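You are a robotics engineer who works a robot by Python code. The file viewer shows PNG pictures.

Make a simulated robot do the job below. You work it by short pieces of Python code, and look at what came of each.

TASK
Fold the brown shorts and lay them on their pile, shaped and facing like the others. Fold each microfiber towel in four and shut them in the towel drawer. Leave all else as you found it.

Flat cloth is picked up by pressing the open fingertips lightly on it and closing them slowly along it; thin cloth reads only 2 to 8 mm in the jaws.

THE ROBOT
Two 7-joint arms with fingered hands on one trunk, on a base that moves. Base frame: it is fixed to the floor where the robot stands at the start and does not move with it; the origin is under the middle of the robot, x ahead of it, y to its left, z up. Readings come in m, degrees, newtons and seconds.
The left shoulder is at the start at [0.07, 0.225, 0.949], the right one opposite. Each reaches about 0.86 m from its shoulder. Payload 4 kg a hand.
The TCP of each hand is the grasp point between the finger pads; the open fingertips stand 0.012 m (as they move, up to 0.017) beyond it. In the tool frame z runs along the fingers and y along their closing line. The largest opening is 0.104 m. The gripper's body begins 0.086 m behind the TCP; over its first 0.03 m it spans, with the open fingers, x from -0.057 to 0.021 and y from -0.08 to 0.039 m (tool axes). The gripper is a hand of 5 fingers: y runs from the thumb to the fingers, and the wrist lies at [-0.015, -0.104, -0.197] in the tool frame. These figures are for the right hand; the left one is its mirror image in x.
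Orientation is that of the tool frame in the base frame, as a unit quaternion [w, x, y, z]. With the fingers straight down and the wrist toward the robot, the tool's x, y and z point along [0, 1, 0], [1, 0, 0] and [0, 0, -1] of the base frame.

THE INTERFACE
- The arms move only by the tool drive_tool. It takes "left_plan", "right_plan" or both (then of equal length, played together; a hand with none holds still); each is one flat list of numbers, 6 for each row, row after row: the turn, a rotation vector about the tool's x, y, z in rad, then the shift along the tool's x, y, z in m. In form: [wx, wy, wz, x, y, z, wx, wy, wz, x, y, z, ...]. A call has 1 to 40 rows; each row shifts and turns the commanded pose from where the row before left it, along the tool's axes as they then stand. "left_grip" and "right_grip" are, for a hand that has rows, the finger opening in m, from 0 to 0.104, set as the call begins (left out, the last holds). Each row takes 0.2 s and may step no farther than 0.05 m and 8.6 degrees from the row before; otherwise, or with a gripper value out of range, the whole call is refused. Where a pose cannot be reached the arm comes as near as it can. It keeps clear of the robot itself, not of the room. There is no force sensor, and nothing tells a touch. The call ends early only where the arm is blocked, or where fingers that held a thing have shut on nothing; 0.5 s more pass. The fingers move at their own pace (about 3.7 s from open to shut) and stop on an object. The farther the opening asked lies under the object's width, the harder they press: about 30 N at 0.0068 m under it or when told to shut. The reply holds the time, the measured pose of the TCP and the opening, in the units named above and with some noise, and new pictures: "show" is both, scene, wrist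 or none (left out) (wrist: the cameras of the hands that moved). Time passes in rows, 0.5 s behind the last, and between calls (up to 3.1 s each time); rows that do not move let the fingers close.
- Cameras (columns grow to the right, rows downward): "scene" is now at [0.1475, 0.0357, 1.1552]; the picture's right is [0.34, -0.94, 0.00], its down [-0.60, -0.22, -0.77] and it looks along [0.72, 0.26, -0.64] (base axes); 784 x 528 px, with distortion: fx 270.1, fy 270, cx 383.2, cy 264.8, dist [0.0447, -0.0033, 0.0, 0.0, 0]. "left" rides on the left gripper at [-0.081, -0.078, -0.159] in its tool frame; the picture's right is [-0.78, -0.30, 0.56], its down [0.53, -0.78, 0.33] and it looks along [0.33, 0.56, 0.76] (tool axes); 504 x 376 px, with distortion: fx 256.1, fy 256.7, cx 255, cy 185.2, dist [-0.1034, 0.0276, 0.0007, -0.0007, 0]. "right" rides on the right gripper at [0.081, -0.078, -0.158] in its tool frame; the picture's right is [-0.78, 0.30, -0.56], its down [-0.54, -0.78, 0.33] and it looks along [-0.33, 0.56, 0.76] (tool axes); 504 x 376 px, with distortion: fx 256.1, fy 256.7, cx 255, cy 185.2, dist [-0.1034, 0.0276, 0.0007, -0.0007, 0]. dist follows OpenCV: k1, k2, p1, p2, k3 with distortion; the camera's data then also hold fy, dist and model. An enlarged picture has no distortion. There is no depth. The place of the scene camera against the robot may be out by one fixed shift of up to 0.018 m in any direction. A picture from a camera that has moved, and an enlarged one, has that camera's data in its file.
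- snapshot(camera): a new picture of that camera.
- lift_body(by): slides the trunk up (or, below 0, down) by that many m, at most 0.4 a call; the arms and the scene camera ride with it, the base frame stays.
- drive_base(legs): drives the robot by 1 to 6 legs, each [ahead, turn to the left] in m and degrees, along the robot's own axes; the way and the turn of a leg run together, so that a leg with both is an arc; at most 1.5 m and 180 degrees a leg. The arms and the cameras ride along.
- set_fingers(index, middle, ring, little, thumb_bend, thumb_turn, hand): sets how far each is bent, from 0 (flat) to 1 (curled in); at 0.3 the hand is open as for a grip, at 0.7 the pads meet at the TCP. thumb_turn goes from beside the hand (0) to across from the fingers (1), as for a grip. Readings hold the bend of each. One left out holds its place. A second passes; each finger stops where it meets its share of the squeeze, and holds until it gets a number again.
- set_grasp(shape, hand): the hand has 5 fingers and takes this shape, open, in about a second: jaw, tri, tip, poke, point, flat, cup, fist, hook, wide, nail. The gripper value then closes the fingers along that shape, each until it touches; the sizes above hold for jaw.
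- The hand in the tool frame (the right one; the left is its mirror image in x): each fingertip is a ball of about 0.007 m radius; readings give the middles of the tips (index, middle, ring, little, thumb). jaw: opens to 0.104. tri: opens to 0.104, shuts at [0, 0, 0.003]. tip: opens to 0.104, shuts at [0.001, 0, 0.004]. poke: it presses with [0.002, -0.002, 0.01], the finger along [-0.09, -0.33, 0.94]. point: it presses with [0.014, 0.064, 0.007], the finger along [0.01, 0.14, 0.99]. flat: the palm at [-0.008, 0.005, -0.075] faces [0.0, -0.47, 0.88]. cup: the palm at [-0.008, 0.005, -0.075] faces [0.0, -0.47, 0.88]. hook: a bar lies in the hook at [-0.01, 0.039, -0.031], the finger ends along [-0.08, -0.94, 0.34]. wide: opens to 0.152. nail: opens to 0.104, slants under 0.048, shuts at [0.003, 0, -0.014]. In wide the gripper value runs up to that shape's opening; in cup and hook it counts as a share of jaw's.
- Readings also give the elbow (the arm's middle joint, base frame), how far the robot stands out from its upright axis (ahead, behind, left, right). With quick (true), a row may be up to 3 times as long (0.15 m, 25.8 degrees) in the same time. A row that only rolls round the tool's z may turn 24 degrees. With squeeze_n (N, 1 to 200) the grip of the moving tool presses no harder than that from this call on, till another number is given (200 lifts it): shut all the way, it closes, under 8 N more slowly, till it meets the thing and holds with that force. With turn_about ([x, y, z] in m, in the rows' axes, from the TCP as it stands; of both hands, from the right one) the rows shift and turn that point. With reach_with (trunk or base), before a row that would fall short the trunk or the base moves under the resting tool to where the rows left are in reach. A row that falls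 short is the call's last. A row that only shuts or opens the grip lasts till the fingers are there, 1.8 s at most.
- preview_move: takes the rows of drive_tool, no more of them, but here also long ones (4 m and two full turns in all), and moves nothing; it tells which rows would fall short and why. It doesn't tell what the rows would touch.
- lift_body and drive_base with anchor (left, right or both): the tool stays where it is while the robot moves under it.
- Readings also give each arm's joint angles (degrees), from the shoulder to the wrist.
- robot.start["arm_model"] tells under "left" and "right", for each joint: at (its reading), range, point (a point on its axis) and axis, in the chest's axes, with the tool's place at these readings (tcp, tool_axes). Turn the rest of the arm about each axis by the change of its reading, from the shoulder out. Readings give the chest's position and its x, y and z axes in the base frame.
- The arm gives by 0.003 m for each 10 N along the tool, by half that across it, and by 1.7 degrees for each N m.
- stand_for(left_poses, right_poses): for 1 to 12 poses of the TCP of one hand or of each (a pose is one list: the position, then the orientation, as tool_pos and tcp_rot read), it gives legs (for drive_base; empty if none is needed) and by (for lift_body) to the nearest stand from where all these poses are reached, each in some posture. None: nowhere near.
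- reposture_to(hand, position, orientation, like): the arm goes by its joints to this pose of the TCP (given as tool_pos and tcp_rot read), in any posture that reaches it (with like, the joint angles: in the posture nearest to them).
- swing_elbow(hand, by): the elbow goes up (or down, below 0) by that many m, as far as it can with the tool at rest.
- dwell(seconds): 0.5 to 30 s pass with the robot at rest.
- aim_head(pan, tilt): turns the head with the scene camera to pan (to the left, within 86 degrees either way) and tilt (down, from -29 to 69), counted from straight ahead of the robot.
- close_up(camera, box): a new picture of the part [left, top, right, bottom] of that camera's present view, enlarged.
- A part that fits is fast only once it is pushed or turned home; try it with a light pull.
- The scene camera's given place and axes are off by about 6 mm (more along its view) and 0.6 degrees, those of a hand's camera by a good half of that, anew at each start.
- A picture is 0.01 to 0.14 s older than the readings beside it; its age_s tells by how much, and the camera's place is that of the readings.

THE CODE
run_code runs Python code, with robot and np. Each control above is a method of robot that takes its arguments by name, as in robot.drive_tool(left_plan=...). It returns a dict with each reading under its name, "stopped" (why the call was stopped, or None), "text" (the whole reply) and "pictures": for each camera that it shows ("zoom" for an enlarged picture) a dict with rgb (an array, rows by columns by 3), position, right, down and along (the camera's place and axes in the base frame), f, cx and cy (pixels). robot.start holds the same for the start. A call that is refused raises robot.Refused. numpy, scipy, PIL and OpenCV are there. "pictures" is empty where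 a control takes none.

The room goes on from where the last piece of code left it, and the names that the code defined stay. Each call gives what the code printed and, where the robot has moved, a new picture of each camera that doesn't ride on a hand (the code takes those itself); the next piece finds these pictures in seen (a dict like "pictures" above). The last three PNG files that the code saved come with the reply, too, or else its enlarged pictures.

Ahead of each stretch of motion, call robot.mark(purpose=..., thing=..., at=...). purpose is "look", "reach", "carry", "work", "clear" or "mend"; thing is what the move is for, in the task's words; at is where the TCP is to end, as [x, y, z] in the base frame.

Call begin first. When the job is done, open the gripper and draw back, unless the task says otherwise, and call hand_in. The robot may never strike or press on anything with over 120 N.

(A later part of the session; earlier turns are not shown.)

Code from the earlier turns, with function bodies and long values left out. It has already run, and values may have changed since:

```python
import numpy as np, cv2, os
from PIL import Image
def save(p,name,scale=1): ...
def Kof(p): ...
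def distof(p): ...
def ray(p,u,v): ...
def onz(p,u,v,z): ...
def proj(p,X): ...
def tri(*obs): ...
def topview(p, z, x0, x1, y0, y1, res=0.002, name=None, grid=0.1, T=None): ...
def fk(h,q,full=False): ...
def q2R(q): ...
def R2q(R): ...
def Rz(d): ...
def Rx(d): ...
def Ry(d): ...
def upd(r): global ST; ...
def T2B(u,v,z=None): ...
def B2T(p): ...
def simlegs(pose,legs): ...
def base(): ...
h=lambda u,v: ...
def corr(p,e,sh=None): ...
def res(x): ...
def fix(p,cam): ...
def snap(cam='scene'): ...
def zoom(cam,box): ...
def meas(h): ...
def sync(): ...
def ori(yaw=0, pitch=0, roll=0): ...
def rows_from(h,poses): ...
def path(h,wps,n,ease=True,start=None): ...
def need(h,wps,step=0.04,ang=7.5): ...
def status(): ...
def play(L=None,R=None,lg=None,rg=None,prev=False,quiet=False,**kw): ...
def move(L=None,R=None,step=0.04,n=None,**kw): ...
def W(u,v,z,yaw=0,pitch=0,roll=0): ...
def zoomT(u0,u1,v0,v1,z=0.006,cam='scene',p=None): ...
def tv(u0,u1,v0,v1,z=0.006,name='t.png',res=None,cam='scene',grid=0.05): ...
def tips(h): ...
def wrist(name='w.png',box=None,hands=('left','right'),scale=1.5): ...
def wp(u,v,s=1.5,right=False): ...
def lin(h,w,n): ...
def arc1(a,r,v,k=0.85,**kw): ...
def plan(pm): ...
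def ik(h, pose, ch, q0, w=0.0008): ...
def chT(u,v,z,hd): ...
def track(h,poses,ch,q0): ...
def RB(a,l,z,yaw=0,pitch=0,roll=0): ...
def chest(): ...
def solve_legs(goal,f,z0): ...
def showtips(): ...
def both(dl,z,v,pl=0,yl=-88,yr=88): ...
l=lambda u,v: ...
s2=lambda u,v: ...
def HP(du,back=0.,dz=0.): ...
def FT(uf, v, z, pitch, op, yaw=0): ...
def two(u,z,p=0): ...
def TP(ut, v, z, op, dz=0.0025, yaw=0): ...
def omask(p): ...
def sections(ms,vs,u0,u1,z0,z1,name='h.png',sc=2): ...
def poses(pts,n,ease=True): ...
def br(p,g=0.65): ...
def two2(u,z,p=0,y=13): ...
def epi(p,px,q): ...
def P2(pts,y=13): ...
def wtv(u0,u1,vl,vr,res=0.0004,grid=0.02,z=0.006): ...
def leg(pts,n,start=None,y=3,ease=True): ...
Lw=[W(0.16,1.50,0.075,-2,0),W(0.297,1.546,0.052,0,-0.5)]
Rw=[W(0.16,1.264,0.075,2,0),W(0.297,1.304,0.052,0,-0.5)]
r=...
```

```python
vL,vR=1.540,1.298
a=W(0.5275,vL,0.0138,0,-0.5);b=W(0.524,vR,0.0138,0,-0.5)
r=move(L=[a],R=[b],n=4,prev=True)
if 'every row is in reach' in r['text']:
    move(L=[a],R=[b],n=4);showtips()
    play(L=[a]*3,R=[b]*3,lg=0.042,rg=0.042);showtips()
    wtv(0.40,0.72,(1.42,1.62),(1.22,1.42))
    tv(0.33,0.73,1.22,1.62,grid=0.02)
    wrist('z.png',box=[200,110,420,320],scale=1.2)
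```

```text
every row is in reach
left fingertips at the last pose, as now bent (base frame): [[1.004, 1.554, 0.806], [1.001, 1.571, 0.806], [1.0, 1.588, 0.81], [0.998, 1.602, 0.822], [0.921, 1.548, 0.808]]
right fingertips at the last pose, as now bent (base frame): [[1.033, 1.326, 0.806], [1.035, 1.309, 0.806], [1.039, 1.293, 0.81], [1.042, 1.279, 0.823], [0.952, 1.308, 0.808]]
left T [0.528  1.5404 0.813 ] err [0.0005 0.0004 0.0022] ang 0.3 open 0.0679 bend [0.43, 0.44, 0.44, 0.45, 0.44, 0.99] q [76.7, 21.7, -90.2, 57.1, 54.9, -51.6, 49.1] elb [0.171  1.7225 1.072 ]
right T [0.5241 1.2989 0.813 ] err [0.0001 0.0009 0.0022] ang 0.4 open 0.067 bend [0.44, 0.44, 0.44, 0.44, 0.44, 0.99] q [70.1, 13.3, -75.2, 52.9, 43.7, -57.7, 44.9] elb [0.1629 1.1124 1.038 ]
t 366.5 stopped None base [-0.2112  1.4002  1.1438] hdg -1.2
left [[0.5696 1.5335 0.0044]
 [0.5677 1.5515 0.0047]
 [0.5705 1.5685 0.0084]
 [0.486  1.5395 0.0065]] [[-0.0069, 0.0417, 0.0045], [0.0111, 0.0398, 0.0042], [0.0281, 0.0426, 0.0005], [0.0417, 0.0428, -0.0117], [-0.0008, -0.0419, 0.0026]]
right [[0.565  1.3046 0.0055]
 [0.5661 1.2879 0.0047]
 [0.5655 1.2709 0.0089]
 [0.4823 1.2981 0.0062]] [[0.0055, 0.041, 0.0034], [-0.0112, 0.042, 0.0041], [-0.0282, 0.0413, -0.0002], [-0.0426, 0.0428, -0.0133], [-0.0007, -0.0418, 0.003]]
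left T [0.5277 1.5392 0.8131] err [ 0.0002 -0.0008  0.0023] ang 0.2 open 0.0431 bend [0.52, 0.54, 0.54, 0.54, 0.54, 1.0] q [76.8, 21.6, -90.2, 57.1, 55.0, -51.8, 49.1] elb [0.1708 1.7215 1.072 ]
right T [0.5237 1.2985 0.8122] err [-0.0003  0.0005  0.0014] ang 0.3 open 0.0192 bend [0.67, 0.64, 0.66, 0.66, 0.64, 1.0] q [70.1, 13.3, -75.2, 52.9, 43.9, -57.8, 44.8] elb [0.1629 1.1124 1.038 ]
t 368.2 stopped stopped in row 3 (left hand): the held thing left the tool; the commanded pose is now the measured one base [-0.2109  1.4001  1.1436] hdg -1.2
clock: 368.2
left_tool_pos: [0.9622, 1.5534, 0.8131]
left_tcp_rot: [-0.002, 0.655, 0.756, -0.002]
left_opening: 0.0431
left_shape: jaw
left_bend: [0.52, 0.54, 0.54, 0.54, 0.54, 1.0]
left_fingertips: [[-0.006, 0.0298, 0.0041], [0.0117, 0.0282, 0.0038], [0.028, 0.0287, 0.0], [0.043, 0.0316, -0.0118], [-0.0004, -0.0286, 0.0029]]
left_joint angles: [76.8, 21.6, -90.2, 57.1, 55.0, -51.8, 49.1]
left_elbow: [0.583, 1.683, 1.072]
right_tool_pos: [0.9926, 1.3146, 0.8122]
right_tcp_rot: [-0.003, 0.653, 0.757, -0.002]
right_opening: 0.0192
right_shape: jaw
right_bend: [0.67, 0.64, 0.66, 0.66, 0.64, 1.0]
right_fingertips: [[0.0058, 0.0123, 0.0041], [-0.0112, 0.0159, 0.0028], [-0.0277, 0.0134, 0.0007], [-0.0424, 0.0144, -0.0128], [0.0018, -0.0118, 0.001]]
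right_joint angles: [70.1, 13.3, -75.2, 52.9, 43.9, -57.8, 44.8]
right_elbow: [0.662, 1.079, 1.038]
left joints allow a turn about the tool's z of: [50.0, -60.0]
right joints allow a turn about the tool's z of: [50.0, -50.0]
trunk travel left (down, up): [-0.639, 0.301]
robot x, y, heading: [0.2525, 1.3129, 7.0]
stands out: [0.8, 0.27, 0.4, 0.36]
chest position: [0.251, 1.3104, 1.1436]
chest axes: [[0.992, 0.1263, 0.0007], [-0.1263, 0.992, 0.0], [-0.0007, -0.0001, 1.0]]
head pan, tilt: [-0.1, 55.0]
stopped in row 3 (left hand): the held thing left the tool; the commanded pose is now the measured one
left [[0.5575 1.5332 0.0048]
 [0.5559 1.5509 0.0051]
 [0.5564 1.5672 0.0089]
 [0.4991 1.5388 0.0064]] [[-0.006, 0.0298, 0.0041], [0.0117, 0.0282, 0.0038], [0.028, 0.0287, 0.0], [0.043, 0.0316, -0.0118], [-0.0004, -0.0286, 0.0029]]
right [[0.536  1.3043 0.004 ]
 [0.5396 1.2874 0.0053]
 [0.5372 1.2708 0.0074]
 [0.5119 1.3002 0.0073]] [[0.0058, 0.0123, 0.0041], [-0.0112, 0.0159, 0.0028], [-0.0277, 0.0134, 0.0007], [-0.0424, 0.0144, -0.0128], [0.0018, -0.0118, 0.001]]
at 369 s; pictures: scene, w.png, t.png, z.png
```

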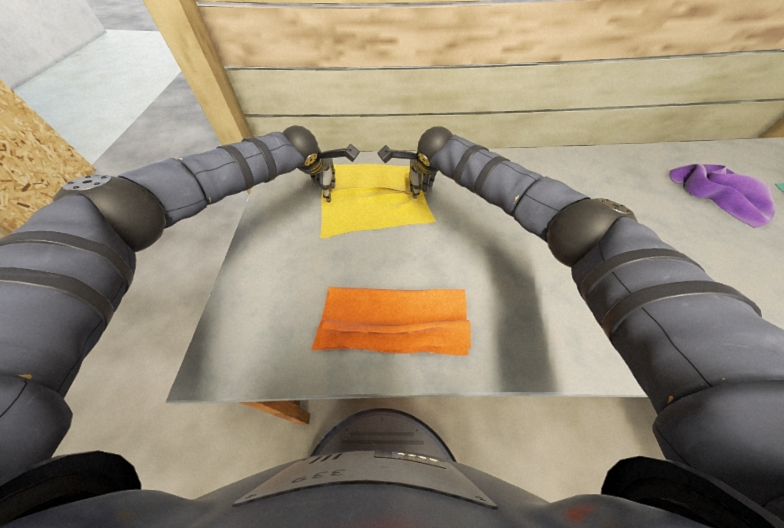

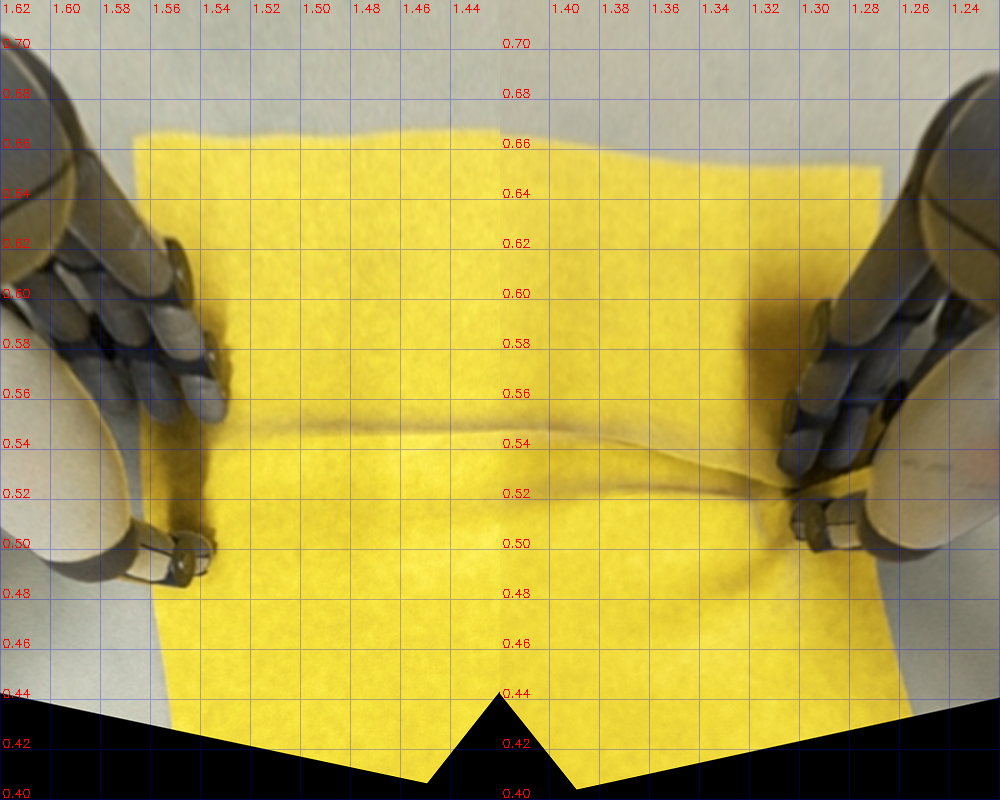

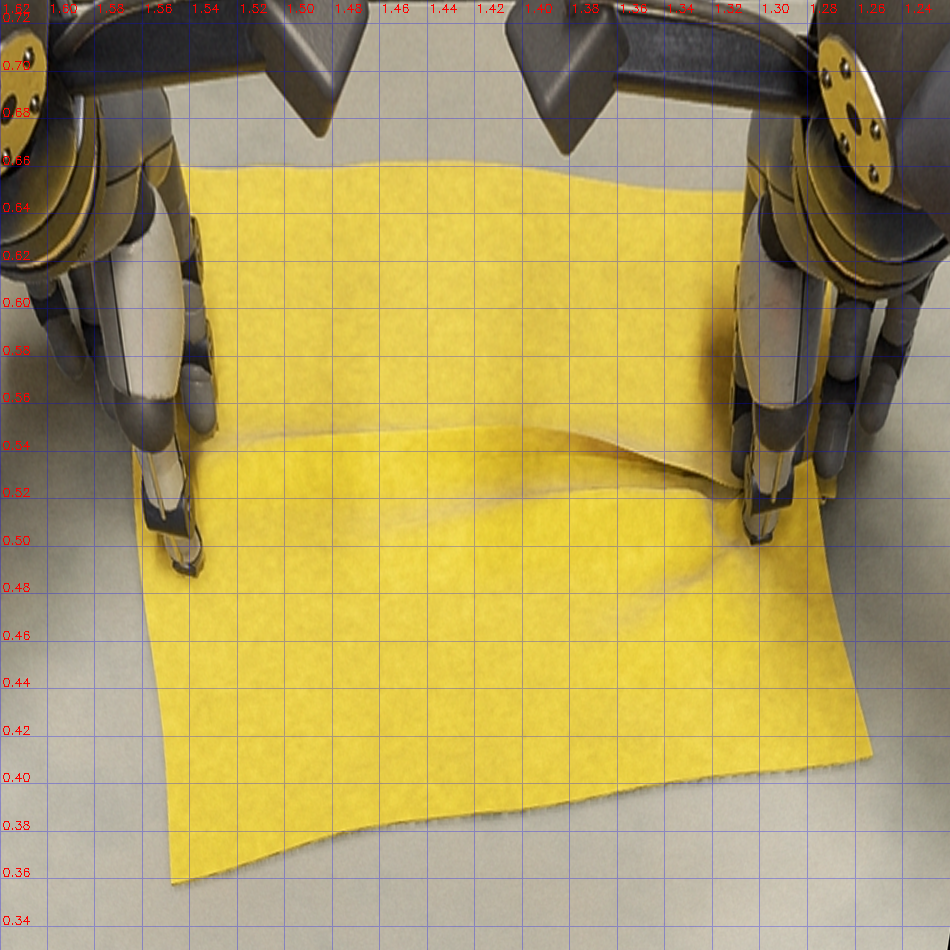

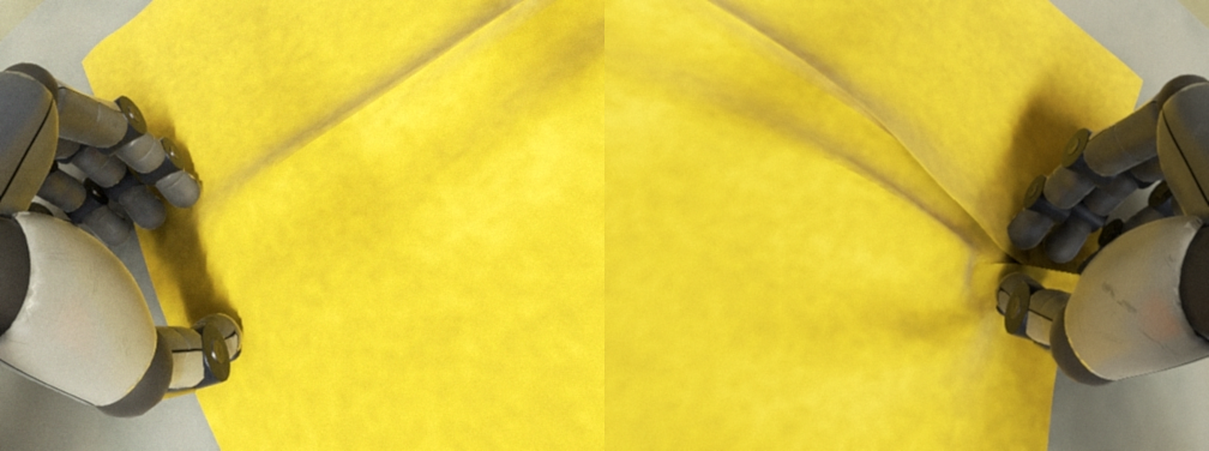

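```python
robot.mark(purpose='mend',thing='yellow microfiber towel',at=[float(x) for x in W(0.515,1.535,0.014)[0]])
vL=1.534
a0=W(0.527,1.539,0.030,0,-0.3);a1=W(0.515,vL,0.030,0,0.3);a2=W(0.515,vL,0.0134,0,0.4)
b=W(0.524,vR,0.0142,0,-0.3)
play(L=lin('left',a0,2),R=[b]*2,rg=0.004,quiet=True)
play(L=lin('left',a1,4)+path('left',[a2],3,False,a1),lg=0.068)
showtips()
wtv(0.40,0.72,(1.42,1.62),(1.22,1.42))
tv(0.33,0.73,1.22,1.62,grid=0.02)
wrist('z.png',box=[200,110,420,320],scale=1.2);
```

```text
left T [0.5165 1.5336 0.8122] err [ 0.0015 -0.0004  0.0018] ang 0.2 open 0.067 bend [0.44, 0.45, 0.44, 0.45, 0.44, 1.0] q [76.0, 23.3, -89.9, 62.0, 51.5, -52.8, 53.1] elb [0.1672 1.7312 1.069 ]
right T [0.5241 1.2982 0.8133] err [0.0001 0.0002 0.0021] ang 0.3 open 0.004 bend [0.7, 0.69, 0.71, 0.71, 0.69, 1.0] q [70.2, 13.3, -75.1, 52.9, 43.8, -57.7, 44.7] elb [0.1629 1.1124 1.038 ]
t 372.4 stopped None base [-0.2115  1.4003  1.1437] hdg -1.2
left [[0.5579 1.5272 0.0046]
 [0.5564 1.5446 0.0046]
 [0.5587 1.5614 0.0093]
 [0.4746 1.5341 0.0046]] [[-0.0064, 0.0414, 0.004], [0.011, 0.0399, 0.004], [0.0278, 0.0422, -0.0007], [0.0418, 0.0425, -0.0124], [0.0005, -0.0419, 0.0032]]
right [[0.5317 1.304  0.0047]
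 [0.533  1.2876 0.0057]
 [0.5284 1.2698 0.0085]
 [0.5148 1.2977 0.0062]] [[0.0057, 0.0077, 0.0046], [-0.0107, 0.0089, 0.0035], [-0.0284, 0.0042, 0.0007], [-0.0431, 0.006, -0.012], [-0.0005, -0.0093, 0.0031]]
at 372 s; pictures: scene, w.png, t.png, z.png
```

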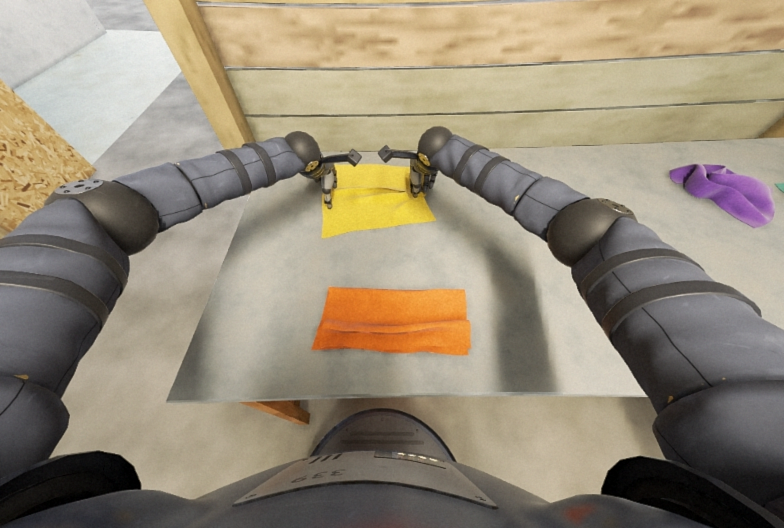

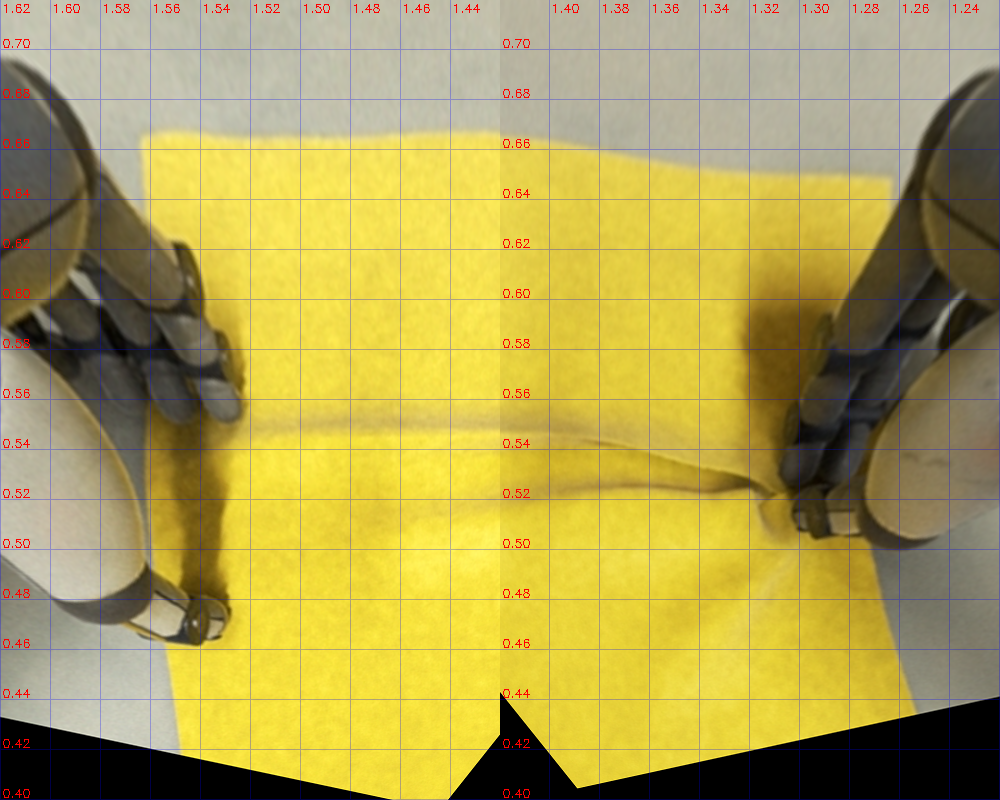

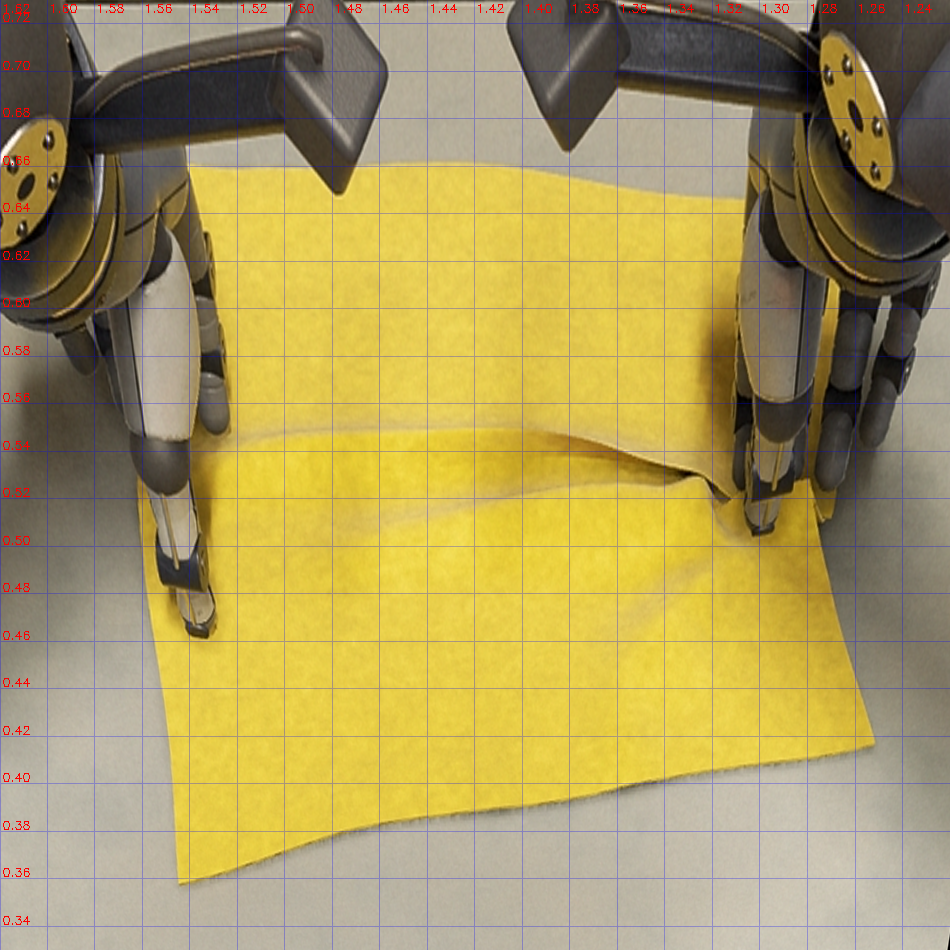

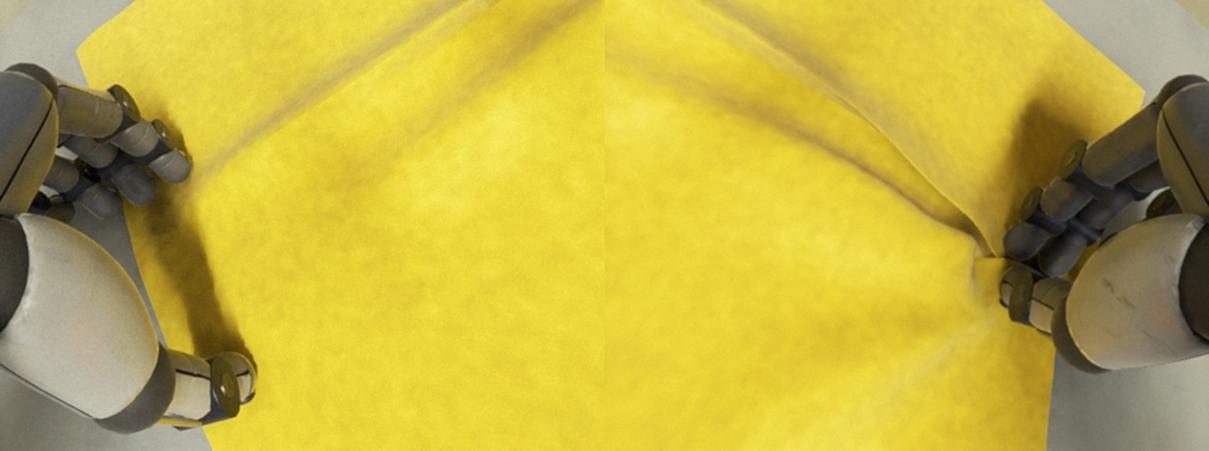

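```python
a=W(0.523,vL,0.0134,0,0.4)
play(L=lin('left',a,10)+[a]*2,lg=0.004)
showtips()
wtv(0.40,0.72,(1.42,1.62),(1.22,1.42))
tv(0.33,0.73,1.22,1.62,grid=0.02)
wrist('z.png',box=[225,160,365,280],scale=1.3);
```

```text
left T [0.5232 1.5334 0.8128] err [ 0.0002 -0.0006  0.0024] ang 0.2 open 0.0012 bend [0.7, 0.7, 0.72, 0.72, 0.67, 1.0] q [76.1, 22.0, -89.4, 59.1, 52.8, -52.3, 51.0] elb [0.1692 1.7238 1.0691]
right T [0.5239 1.2983 0.8134] err [-0.0001  0.0003  0.0022] ang 0.3 open 0.0022 bend [0.7, 0.69, 0.71, 0.71, 0.69, 1.0] q [70.2, 13.3, -75.1, 52.9, 43.8, -57.7, 44.7] elb [0.1629 1.1124 1.038 ]
t 377.6 stopped None base [-0.2117  1.4001  1.1436] hdg -1.2
left [[0.5279 1.5271 0.0043]
 [0.5288 1.5441 0.0056]
 [0.5235 1.5614 0.0065]
 [0.511  1.532  0.0059]] [[-0.0062, 0.0047, 0.0045], [0.0108, 0.0056, 0.0032], [0.028, 0.0003, 0.0022], [0.0429, 0.0025, -0.0119], [-0.0014, -0.0122, 0.0028]]
right [[0.5315 1.304  0.0048]
 [0.5328 1.2876 0.0058]
 [0.527  1.2703 0.0084]
 [0.5146 1.2977 0.0063]] [[0.0057, 0.0077, 0.0046], [-0.0107, 0.0089, 0.0035], [-0.028, 0.003, 0.0009], [-0.0431, 0.0046, -0.0113], [-0.0005, -0.0093, 0.0031]]
at 378 s; pictures: scene, w.png, t.png, z.png
```

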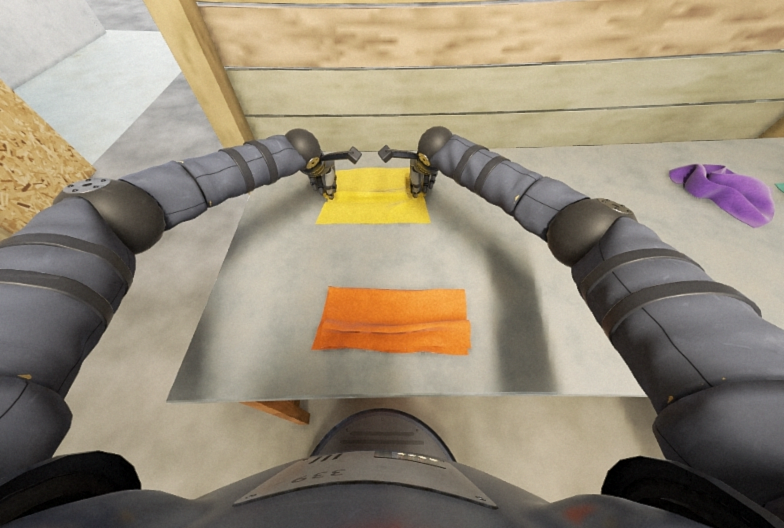

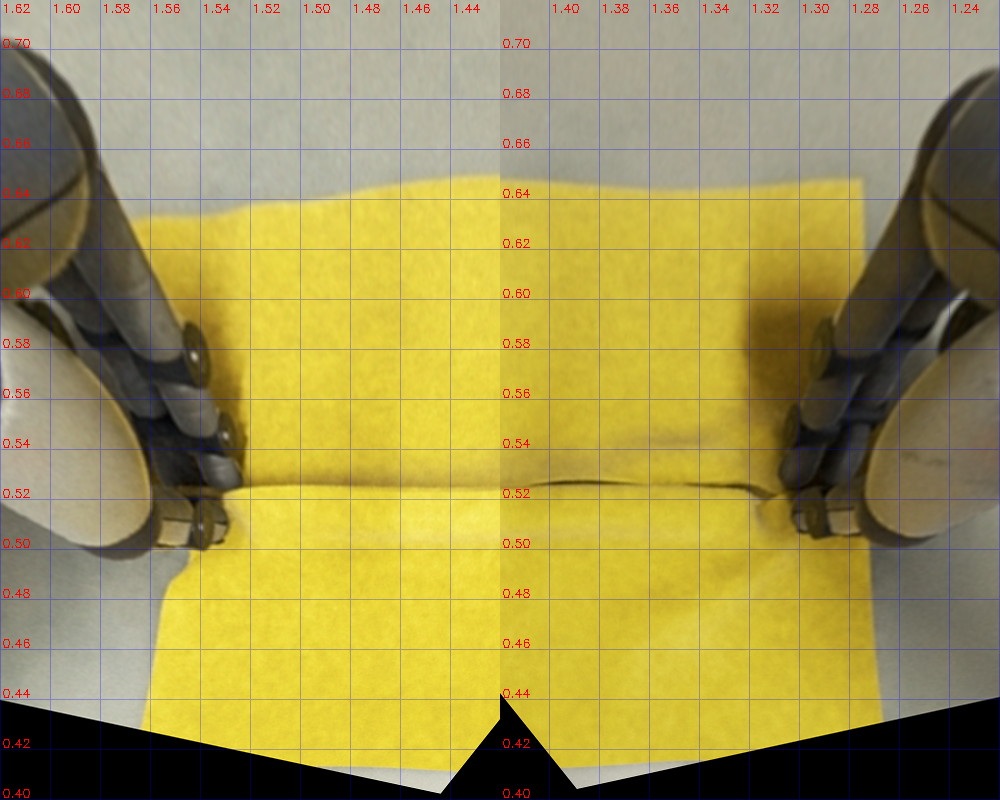

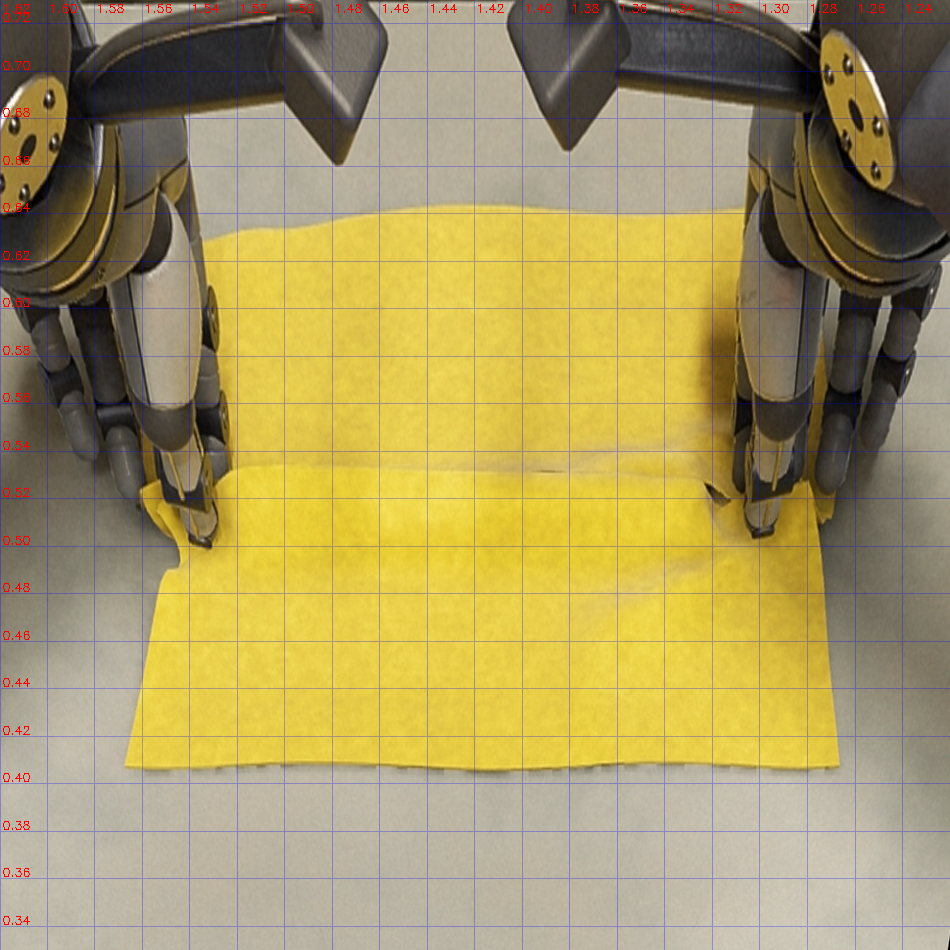

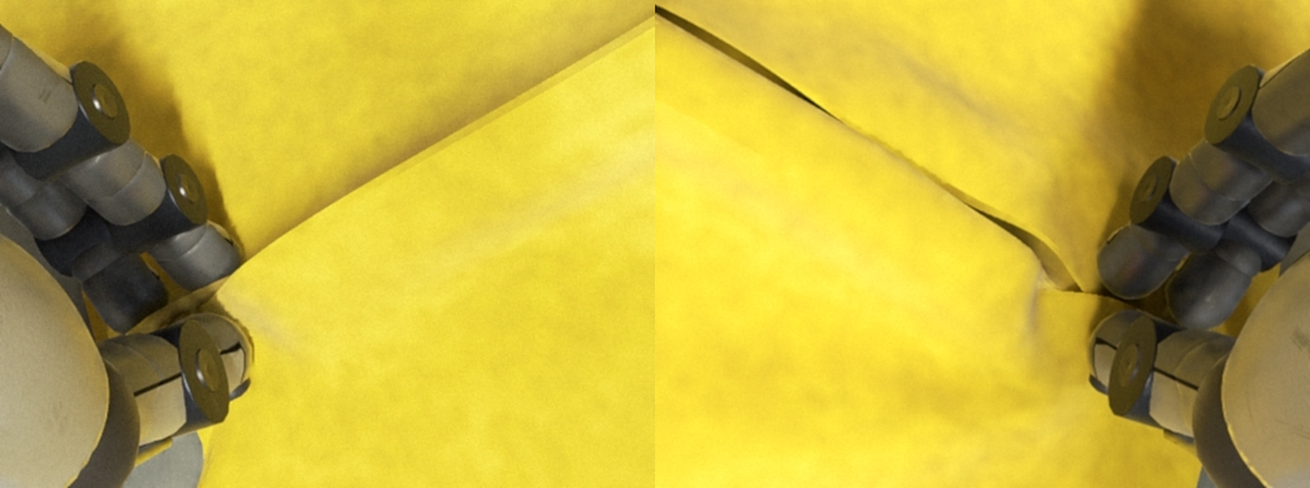

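```python
Z1=zoom('scene',[316,184,346,208]);Z2=zoom('scene',[405,182,435,206])
Image.fromarray(np.hstack([br(Z1,0.8),br(Z2,0.8)])).save('z.png')
wrist('w.png',box=[235,205,305,265],scale=1.5);
```

```text
at 378 s; pictures: z.png, w.png
```

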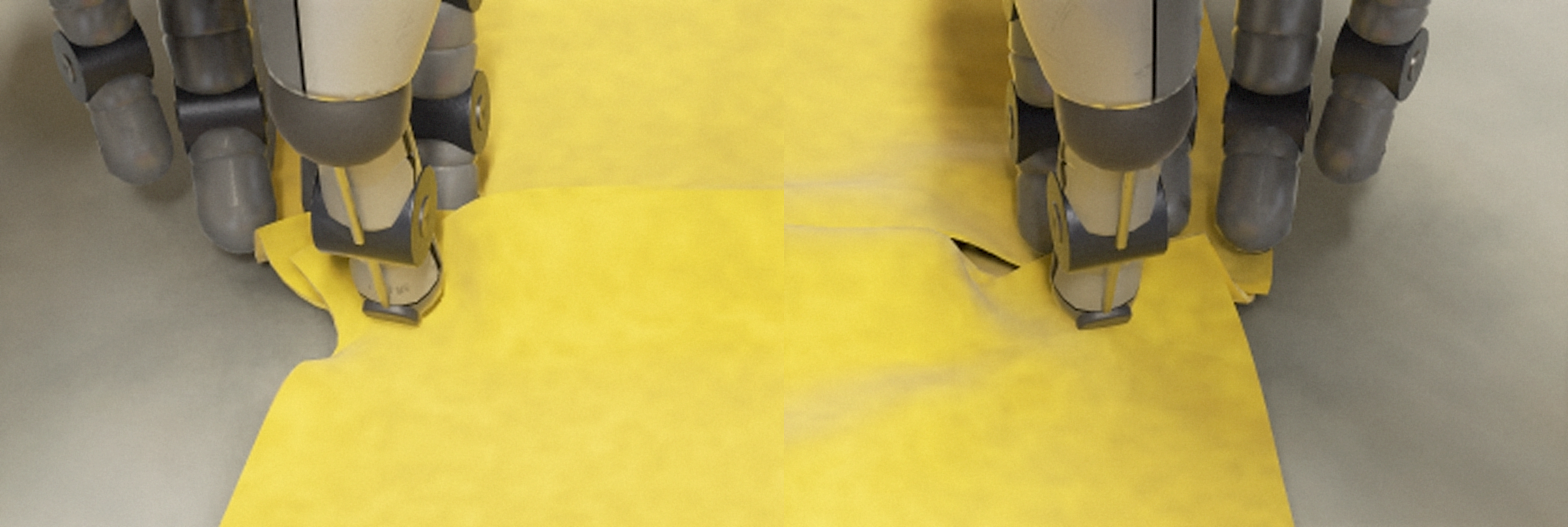

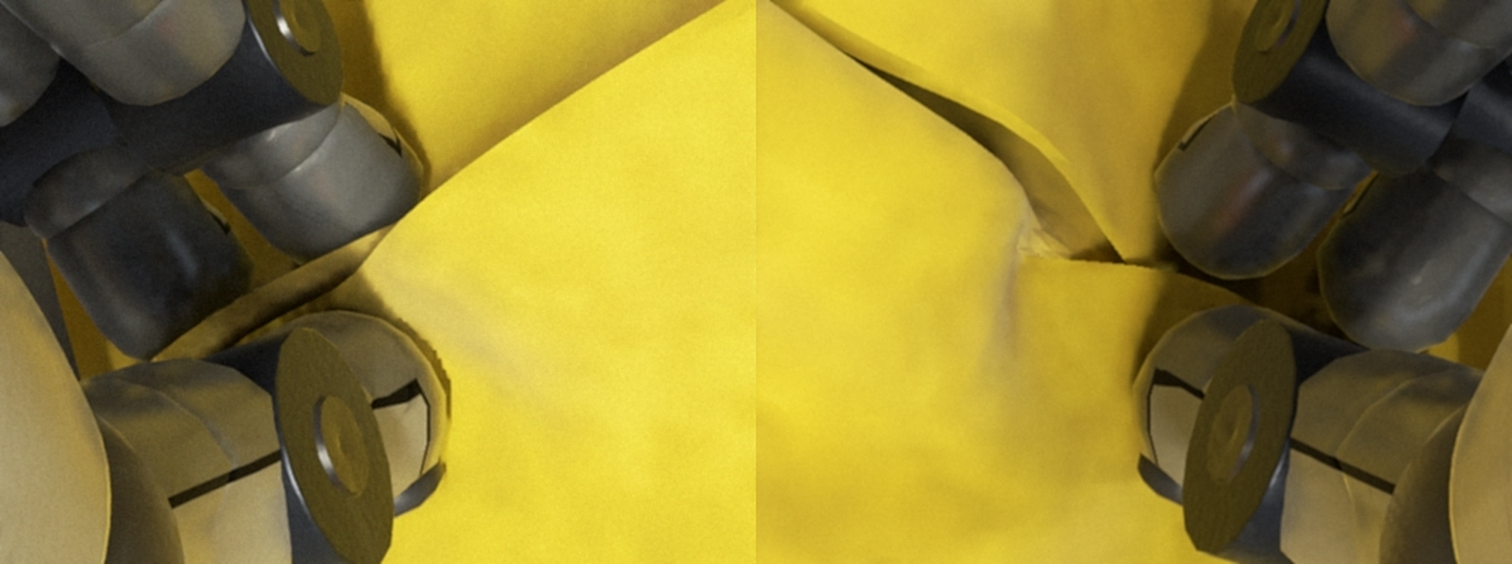

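```python
vL,vR=1.533,1.299
robot.mark(purpose='work',thing='yellow microfiber towel',at=[float(x) for x in W(0.52,vR,0.17)[0]])
a,b=two2(0.522,0.06,0,y=2)
move(L=[a],R=[b],n=5)
wtv(0.40,0.72,(1.42,1.62),(1.22,1.42))
tv(0.33,0.73,1.22,1.62,grid=0.02)
wrist('z.png',box=[225,140,385,290],scale=1.3);
```

```text
left T [0.5226 1.5334 0.8557] err [ 0.0006  0.0004 -0.0013] ang 0.3 open 0.0012 bend [0.7, 0.7, 0.72, 0.72, 0.67, 1.0] q [80.5, 24.1, -89.4, 63.1, 56.7, -55.6, 48.5] elb [0.1709 1.7357 1.092 ]
right T [0.5225 1.2991 0.8555] err [ 0.0005  0.0001 -0.0015] ang 0.3 open 0.0022 bend [0.7, 0.69, 0.71, 0.71, 0.69, 1.0] q [73.0, 15.4, -73.5, 58.0, 45.6, -62.4, 43.3] elb [0.1661 1.0999 1.054 ]
t 379.6 stopped None base [-0.2099  1.4002  1.1429] hdg -1.2
at 380 s; pictures: scene, w.png, t.png, z.png
```

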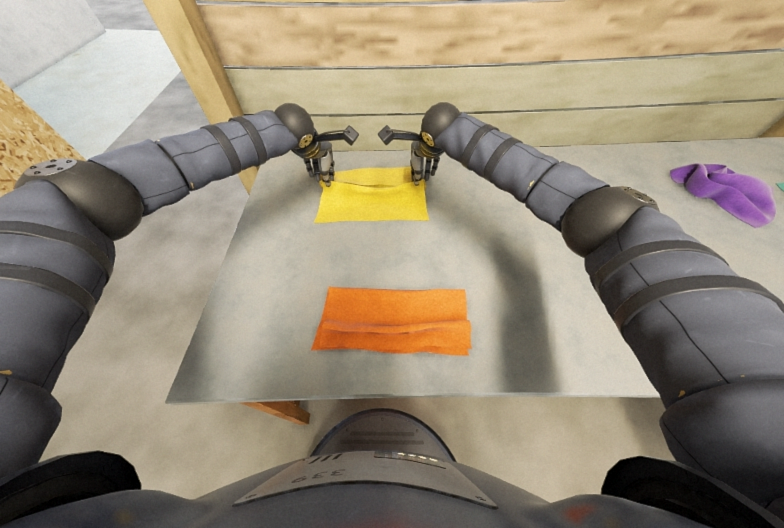

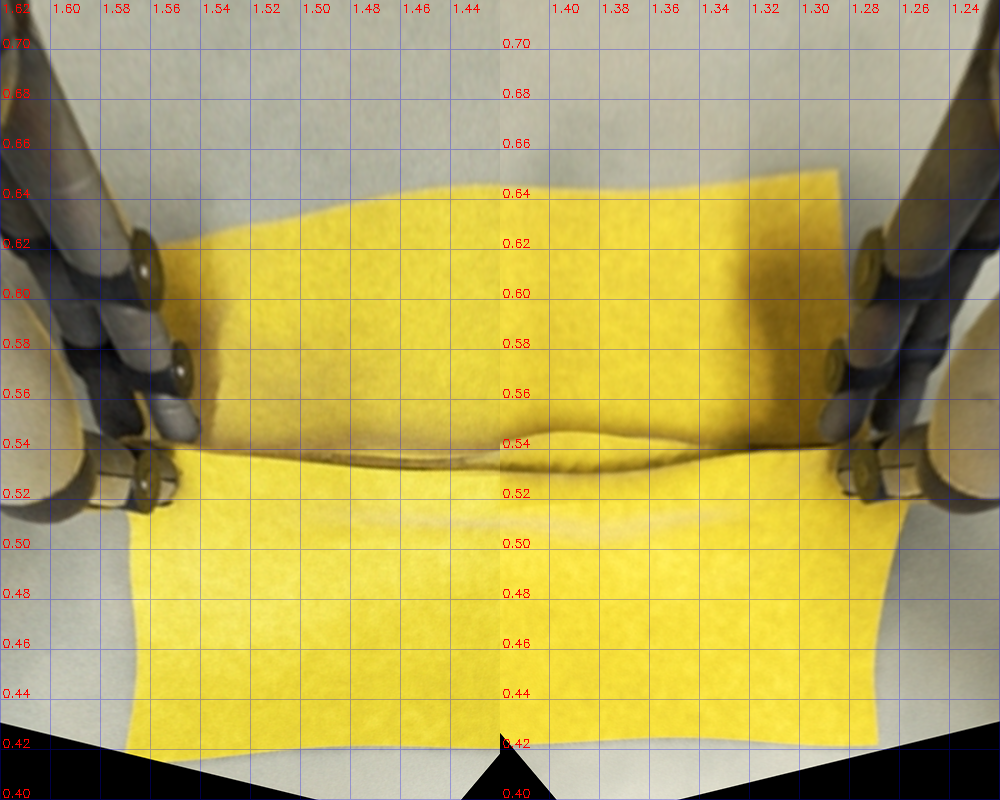

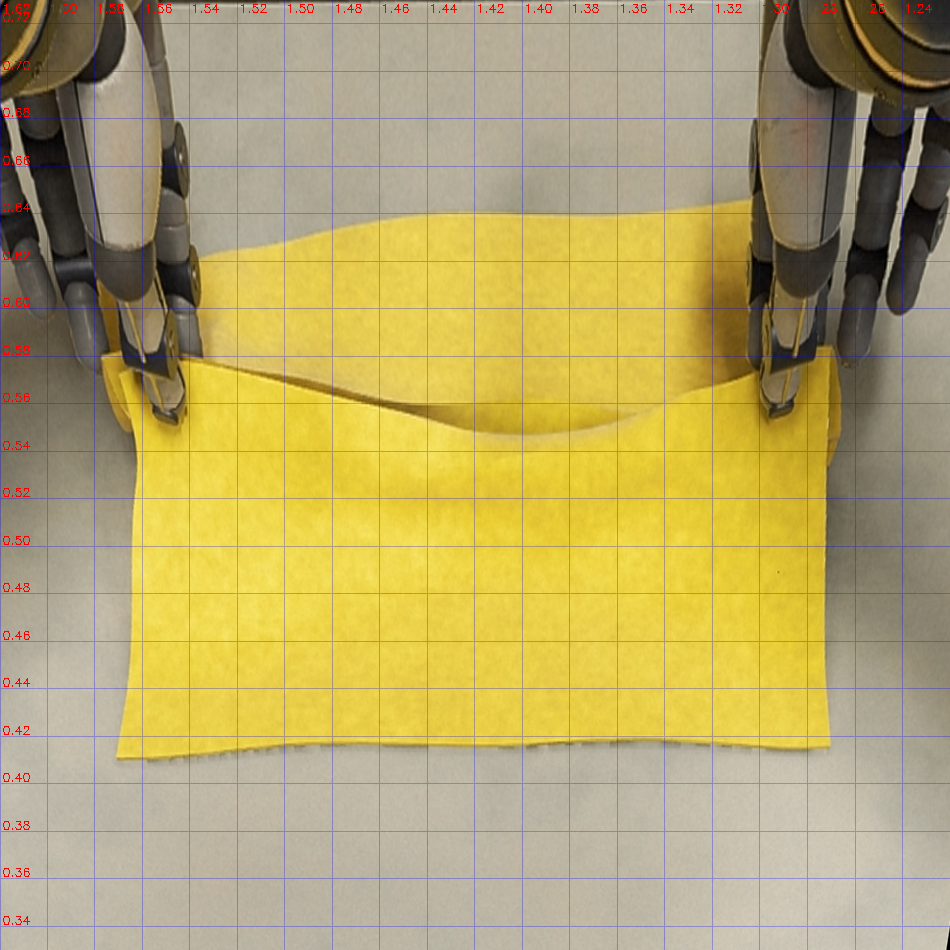

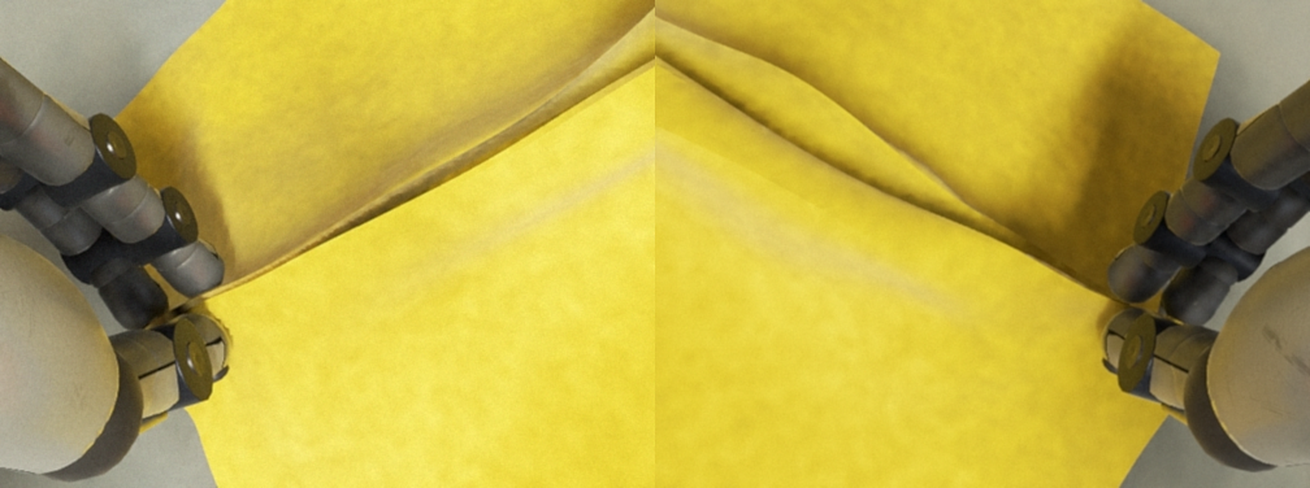

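```python
Lw=[W(0.47,vL,0.052,-2,3),W(0.39,vL-0.001,0.030,-2,5)];Rw=[W(0.455,vR,0.052,2,3),W(0.36,vR+0.001,0.030,2,5)]
r=move(L=Lw,R=Rw,n=9,prev=True)
if 'every row is in reach' in r['text']:
    robot.mark(purpose='mend',thing='yellow microfiber towel',at=[float(x) for x in Rw[-1][0]])
    move(L=Lw,R=Rw,n=9)
    wtv(0.28,0.60,(1.42,1.62),(1.22,1.42))
    tv(0.20,0.60,1.22,1.62,grid=0.02)
```

```text
every row is in reach
left fingertips at the last pose, as now bent (base frame): [[0.834, 1.522, 0.823], [0.832, 1.539, 0.823], [0.824, 1.555, 0.825], [0.824, 1.57, 0.839], [0.816, 1.526, 0.822]]
right fingertips at the last pose, as now bent (base frame): [[0.837, 1.3, 0.823], [0.842, 1.284, 0.823], [0.839, 1.266, 0.826], [0.842, 1.251, 0.838], [0.822, 1.291, 0.822]]
left T [0.3898 1.5324 0.826 ] err [-0.0002  0.0004 -0.001 ] ang 0.1 open 0.0012 bend [0.7, 0.7, 0.72, 0.72, 0.67, 1.0] q [74.0, 40.4, -92.3, 102.5, 34.1, -64.7, 75.5] elb [0.1202 1.8188 1.07  ]
right T [0.3607 1.2998 0.8257] err [ 0.0007 -0.0002 -0.0013] ang 0.2 open 0.0022 bend [0.7, 0.69, 0.71, 0.71, 0.69, 1.0] q [61.5, 34.1, -78.1, 105.5, 27.2, -75.4, 70.4] elb [0.1055 1.0015 1.012 ]
t 382.0 stopped None base [-0.2101  1.4003  1.1439] hdg -1.2
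at 382 s; pictures: scene, w.png, t.png
```

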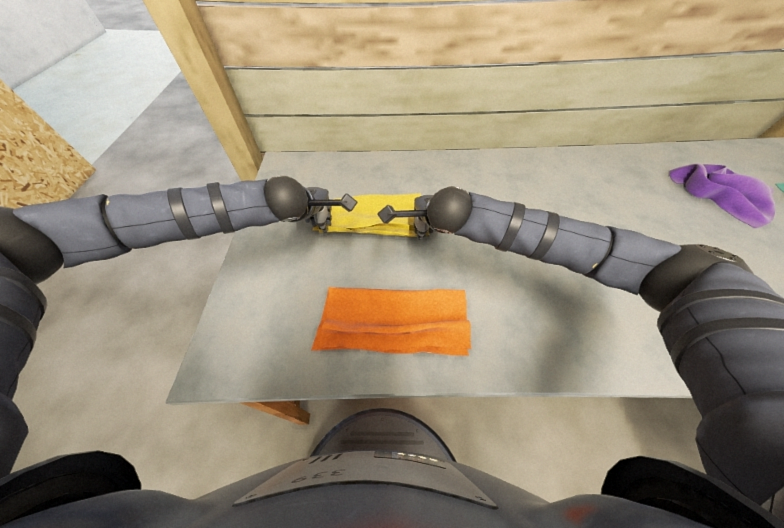

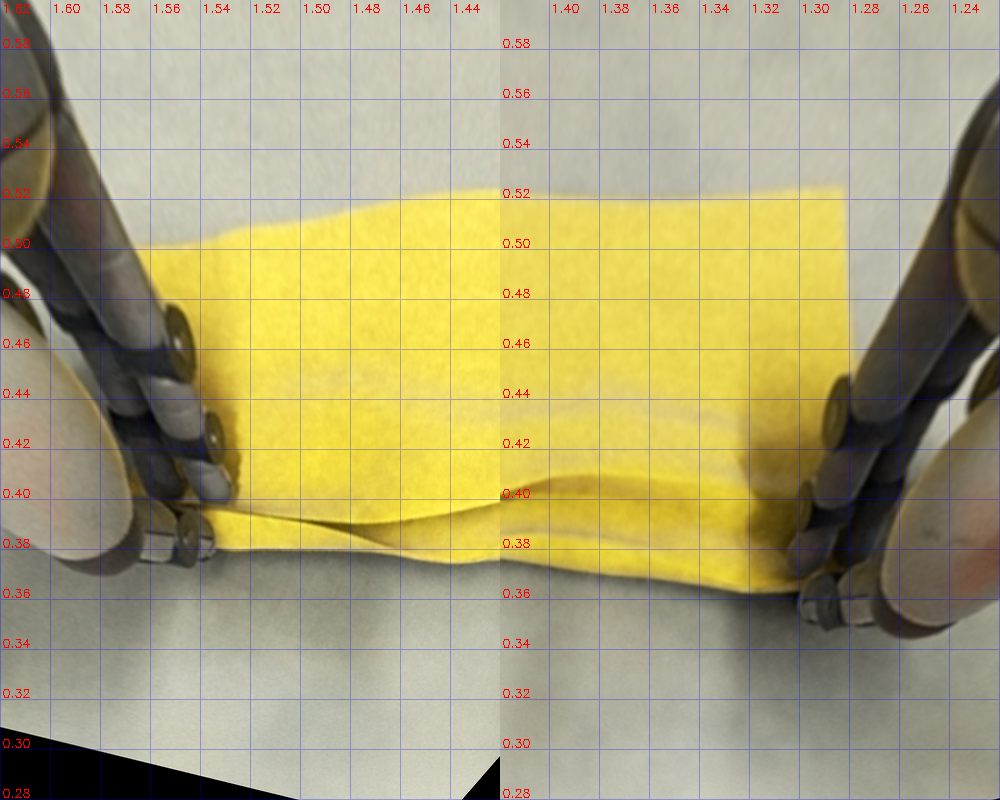

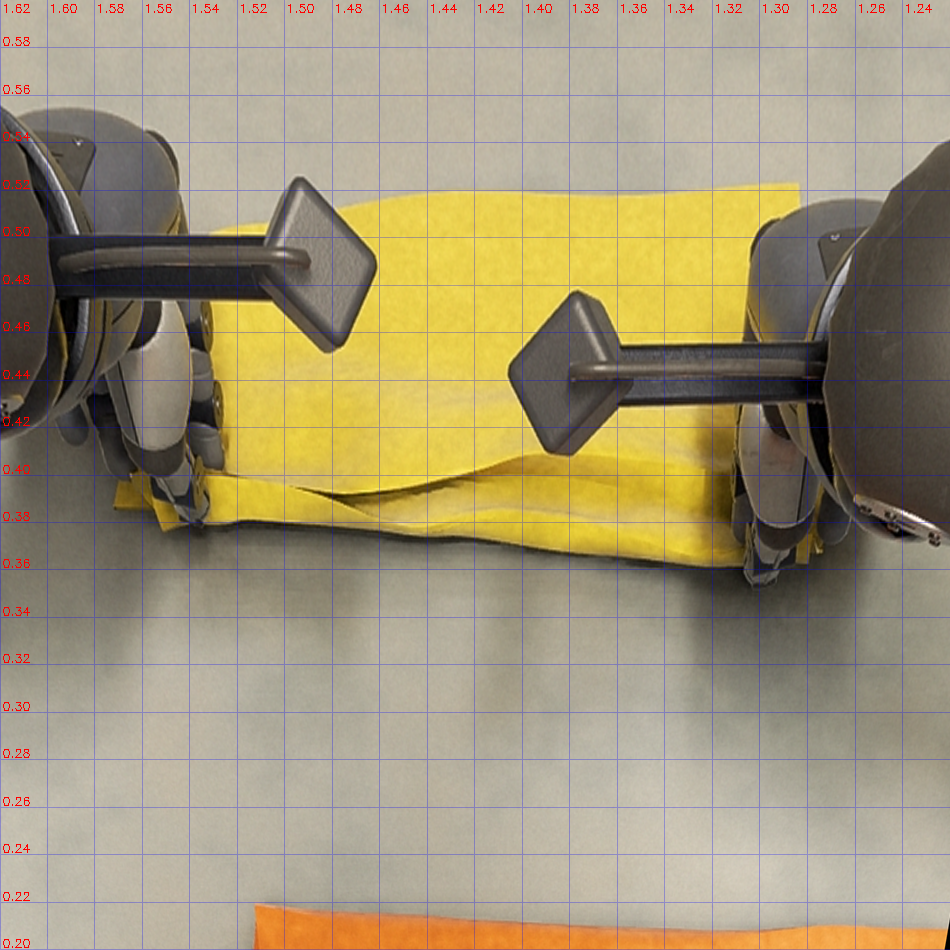

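```python
vL,vR=1.552,1.310
a0=W(0.389,1.532,0.033,-2,4);b0=W(0.359,1.300,0.033,2,4)
Lw=[W(0.395,1.534,0.062,-2,2),W(0.44,1.546,0.060,-1,0),W(0.468,vL,0.036,0,0)];Rw=[W(0.368,1.301,0.062,2,2),W(0.445,1.307,0.060,1,0),W(0.489,vR,0.036,0,0)]
La=lin('left',a0,3)+path('left',Lw,9,start=a0);Ra=lin('right',b0,3)+path('right',Rw,9,start=b0)
r=play(L=La,R=Ra,prev=True)
if 'every row is in reach' in r['text']:
    robot.mark(purpose='reach',thing='yellow microfiber towel',at=[float(x) for x in W(0.489,vR,0.014)[0]])
    play(L=La,R=Ra,lg=0.042,rg=0.042);showtips()
    wtv(0.34,0.60,(1.42,1.62),(1.22,1.42))
    tv(0.20,0.60,1.22,1.62,grid=0.02)
```

```text
every row is in reach
left fingertips at the last pose, as now bent (base frame): [[0.908, 1.553, 0.828], [0.906, 1.57, 0.828], [0.898, 1.586, 0.831], [0.897, 1.601, 0.844], [0.89, 1.556, 0.829]]
right fingertips at the last pose, as now bent (base frame): [[0.963, 1.328, 0.828], [0.967, 1.311, 0.828], [0.964, 1.294, 0.832], [0.968, 1.279, 0.844], [0.948, 1.32, 0.829]]
left T [0.4687 1.5519 0.832 ] err [ 0.0007 -0.0001 -0.001 ] ang 0.3 open 0.0418 bend [0.54, 0.54, 0.54, 0.54, 0.54, 1.0] q [77.1, 33.1, -89.8, 79.6, 49.3, -59.0, 59.3] elb [0.1463 1.7827 1.08  ]
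right T [0.49   1.3093 0.8312] err [ 0.001  -0.0007 -0.0018] ang 0.2 open 0.0418 bend [0.54, 0.54, 0.54, 0.54, 0.53, 1.0] q [69.0, 18.0, -74.2, 67.4, 40.1, -65.3, 51.8] elb [0.1549 1.0853 1.034 ]
t 384.8 stopped None base [-0.2098  1.4001  1.1437] hdg -1.2
left [[0.4973 1.545  0.0243]
 [0.4963 1.5631 0.0253]
 [0.4967 1.5792 0.0275]
 [0.4393 1.552  0.0248]] [[-0.0069, 0.0286, 0.0036], [0.0112, 0.0276, 0.0025], [0.0273, 0.028, 0.0003], [0.0433, 0.0301, -0.0116], [0.0001, -0.0294, 0.0033]]
right [[0.5176 1.3155 0.0229]
 [0.518  1.2991 0.0226]
 [0.5187 1.2817 0.0271]
 [0.461  1.3098 0.0241]] [[0.0062, 0.0276, 0.0043], [-0.0103, 0.028, 0.0046], [-0.0276, 0.0287, 0.0], [-0.043, 0.0312, -0.0121], [0.0005, -0.029, 0.0031]]
at 385 s; pictures: scene, w.png, t.png
```

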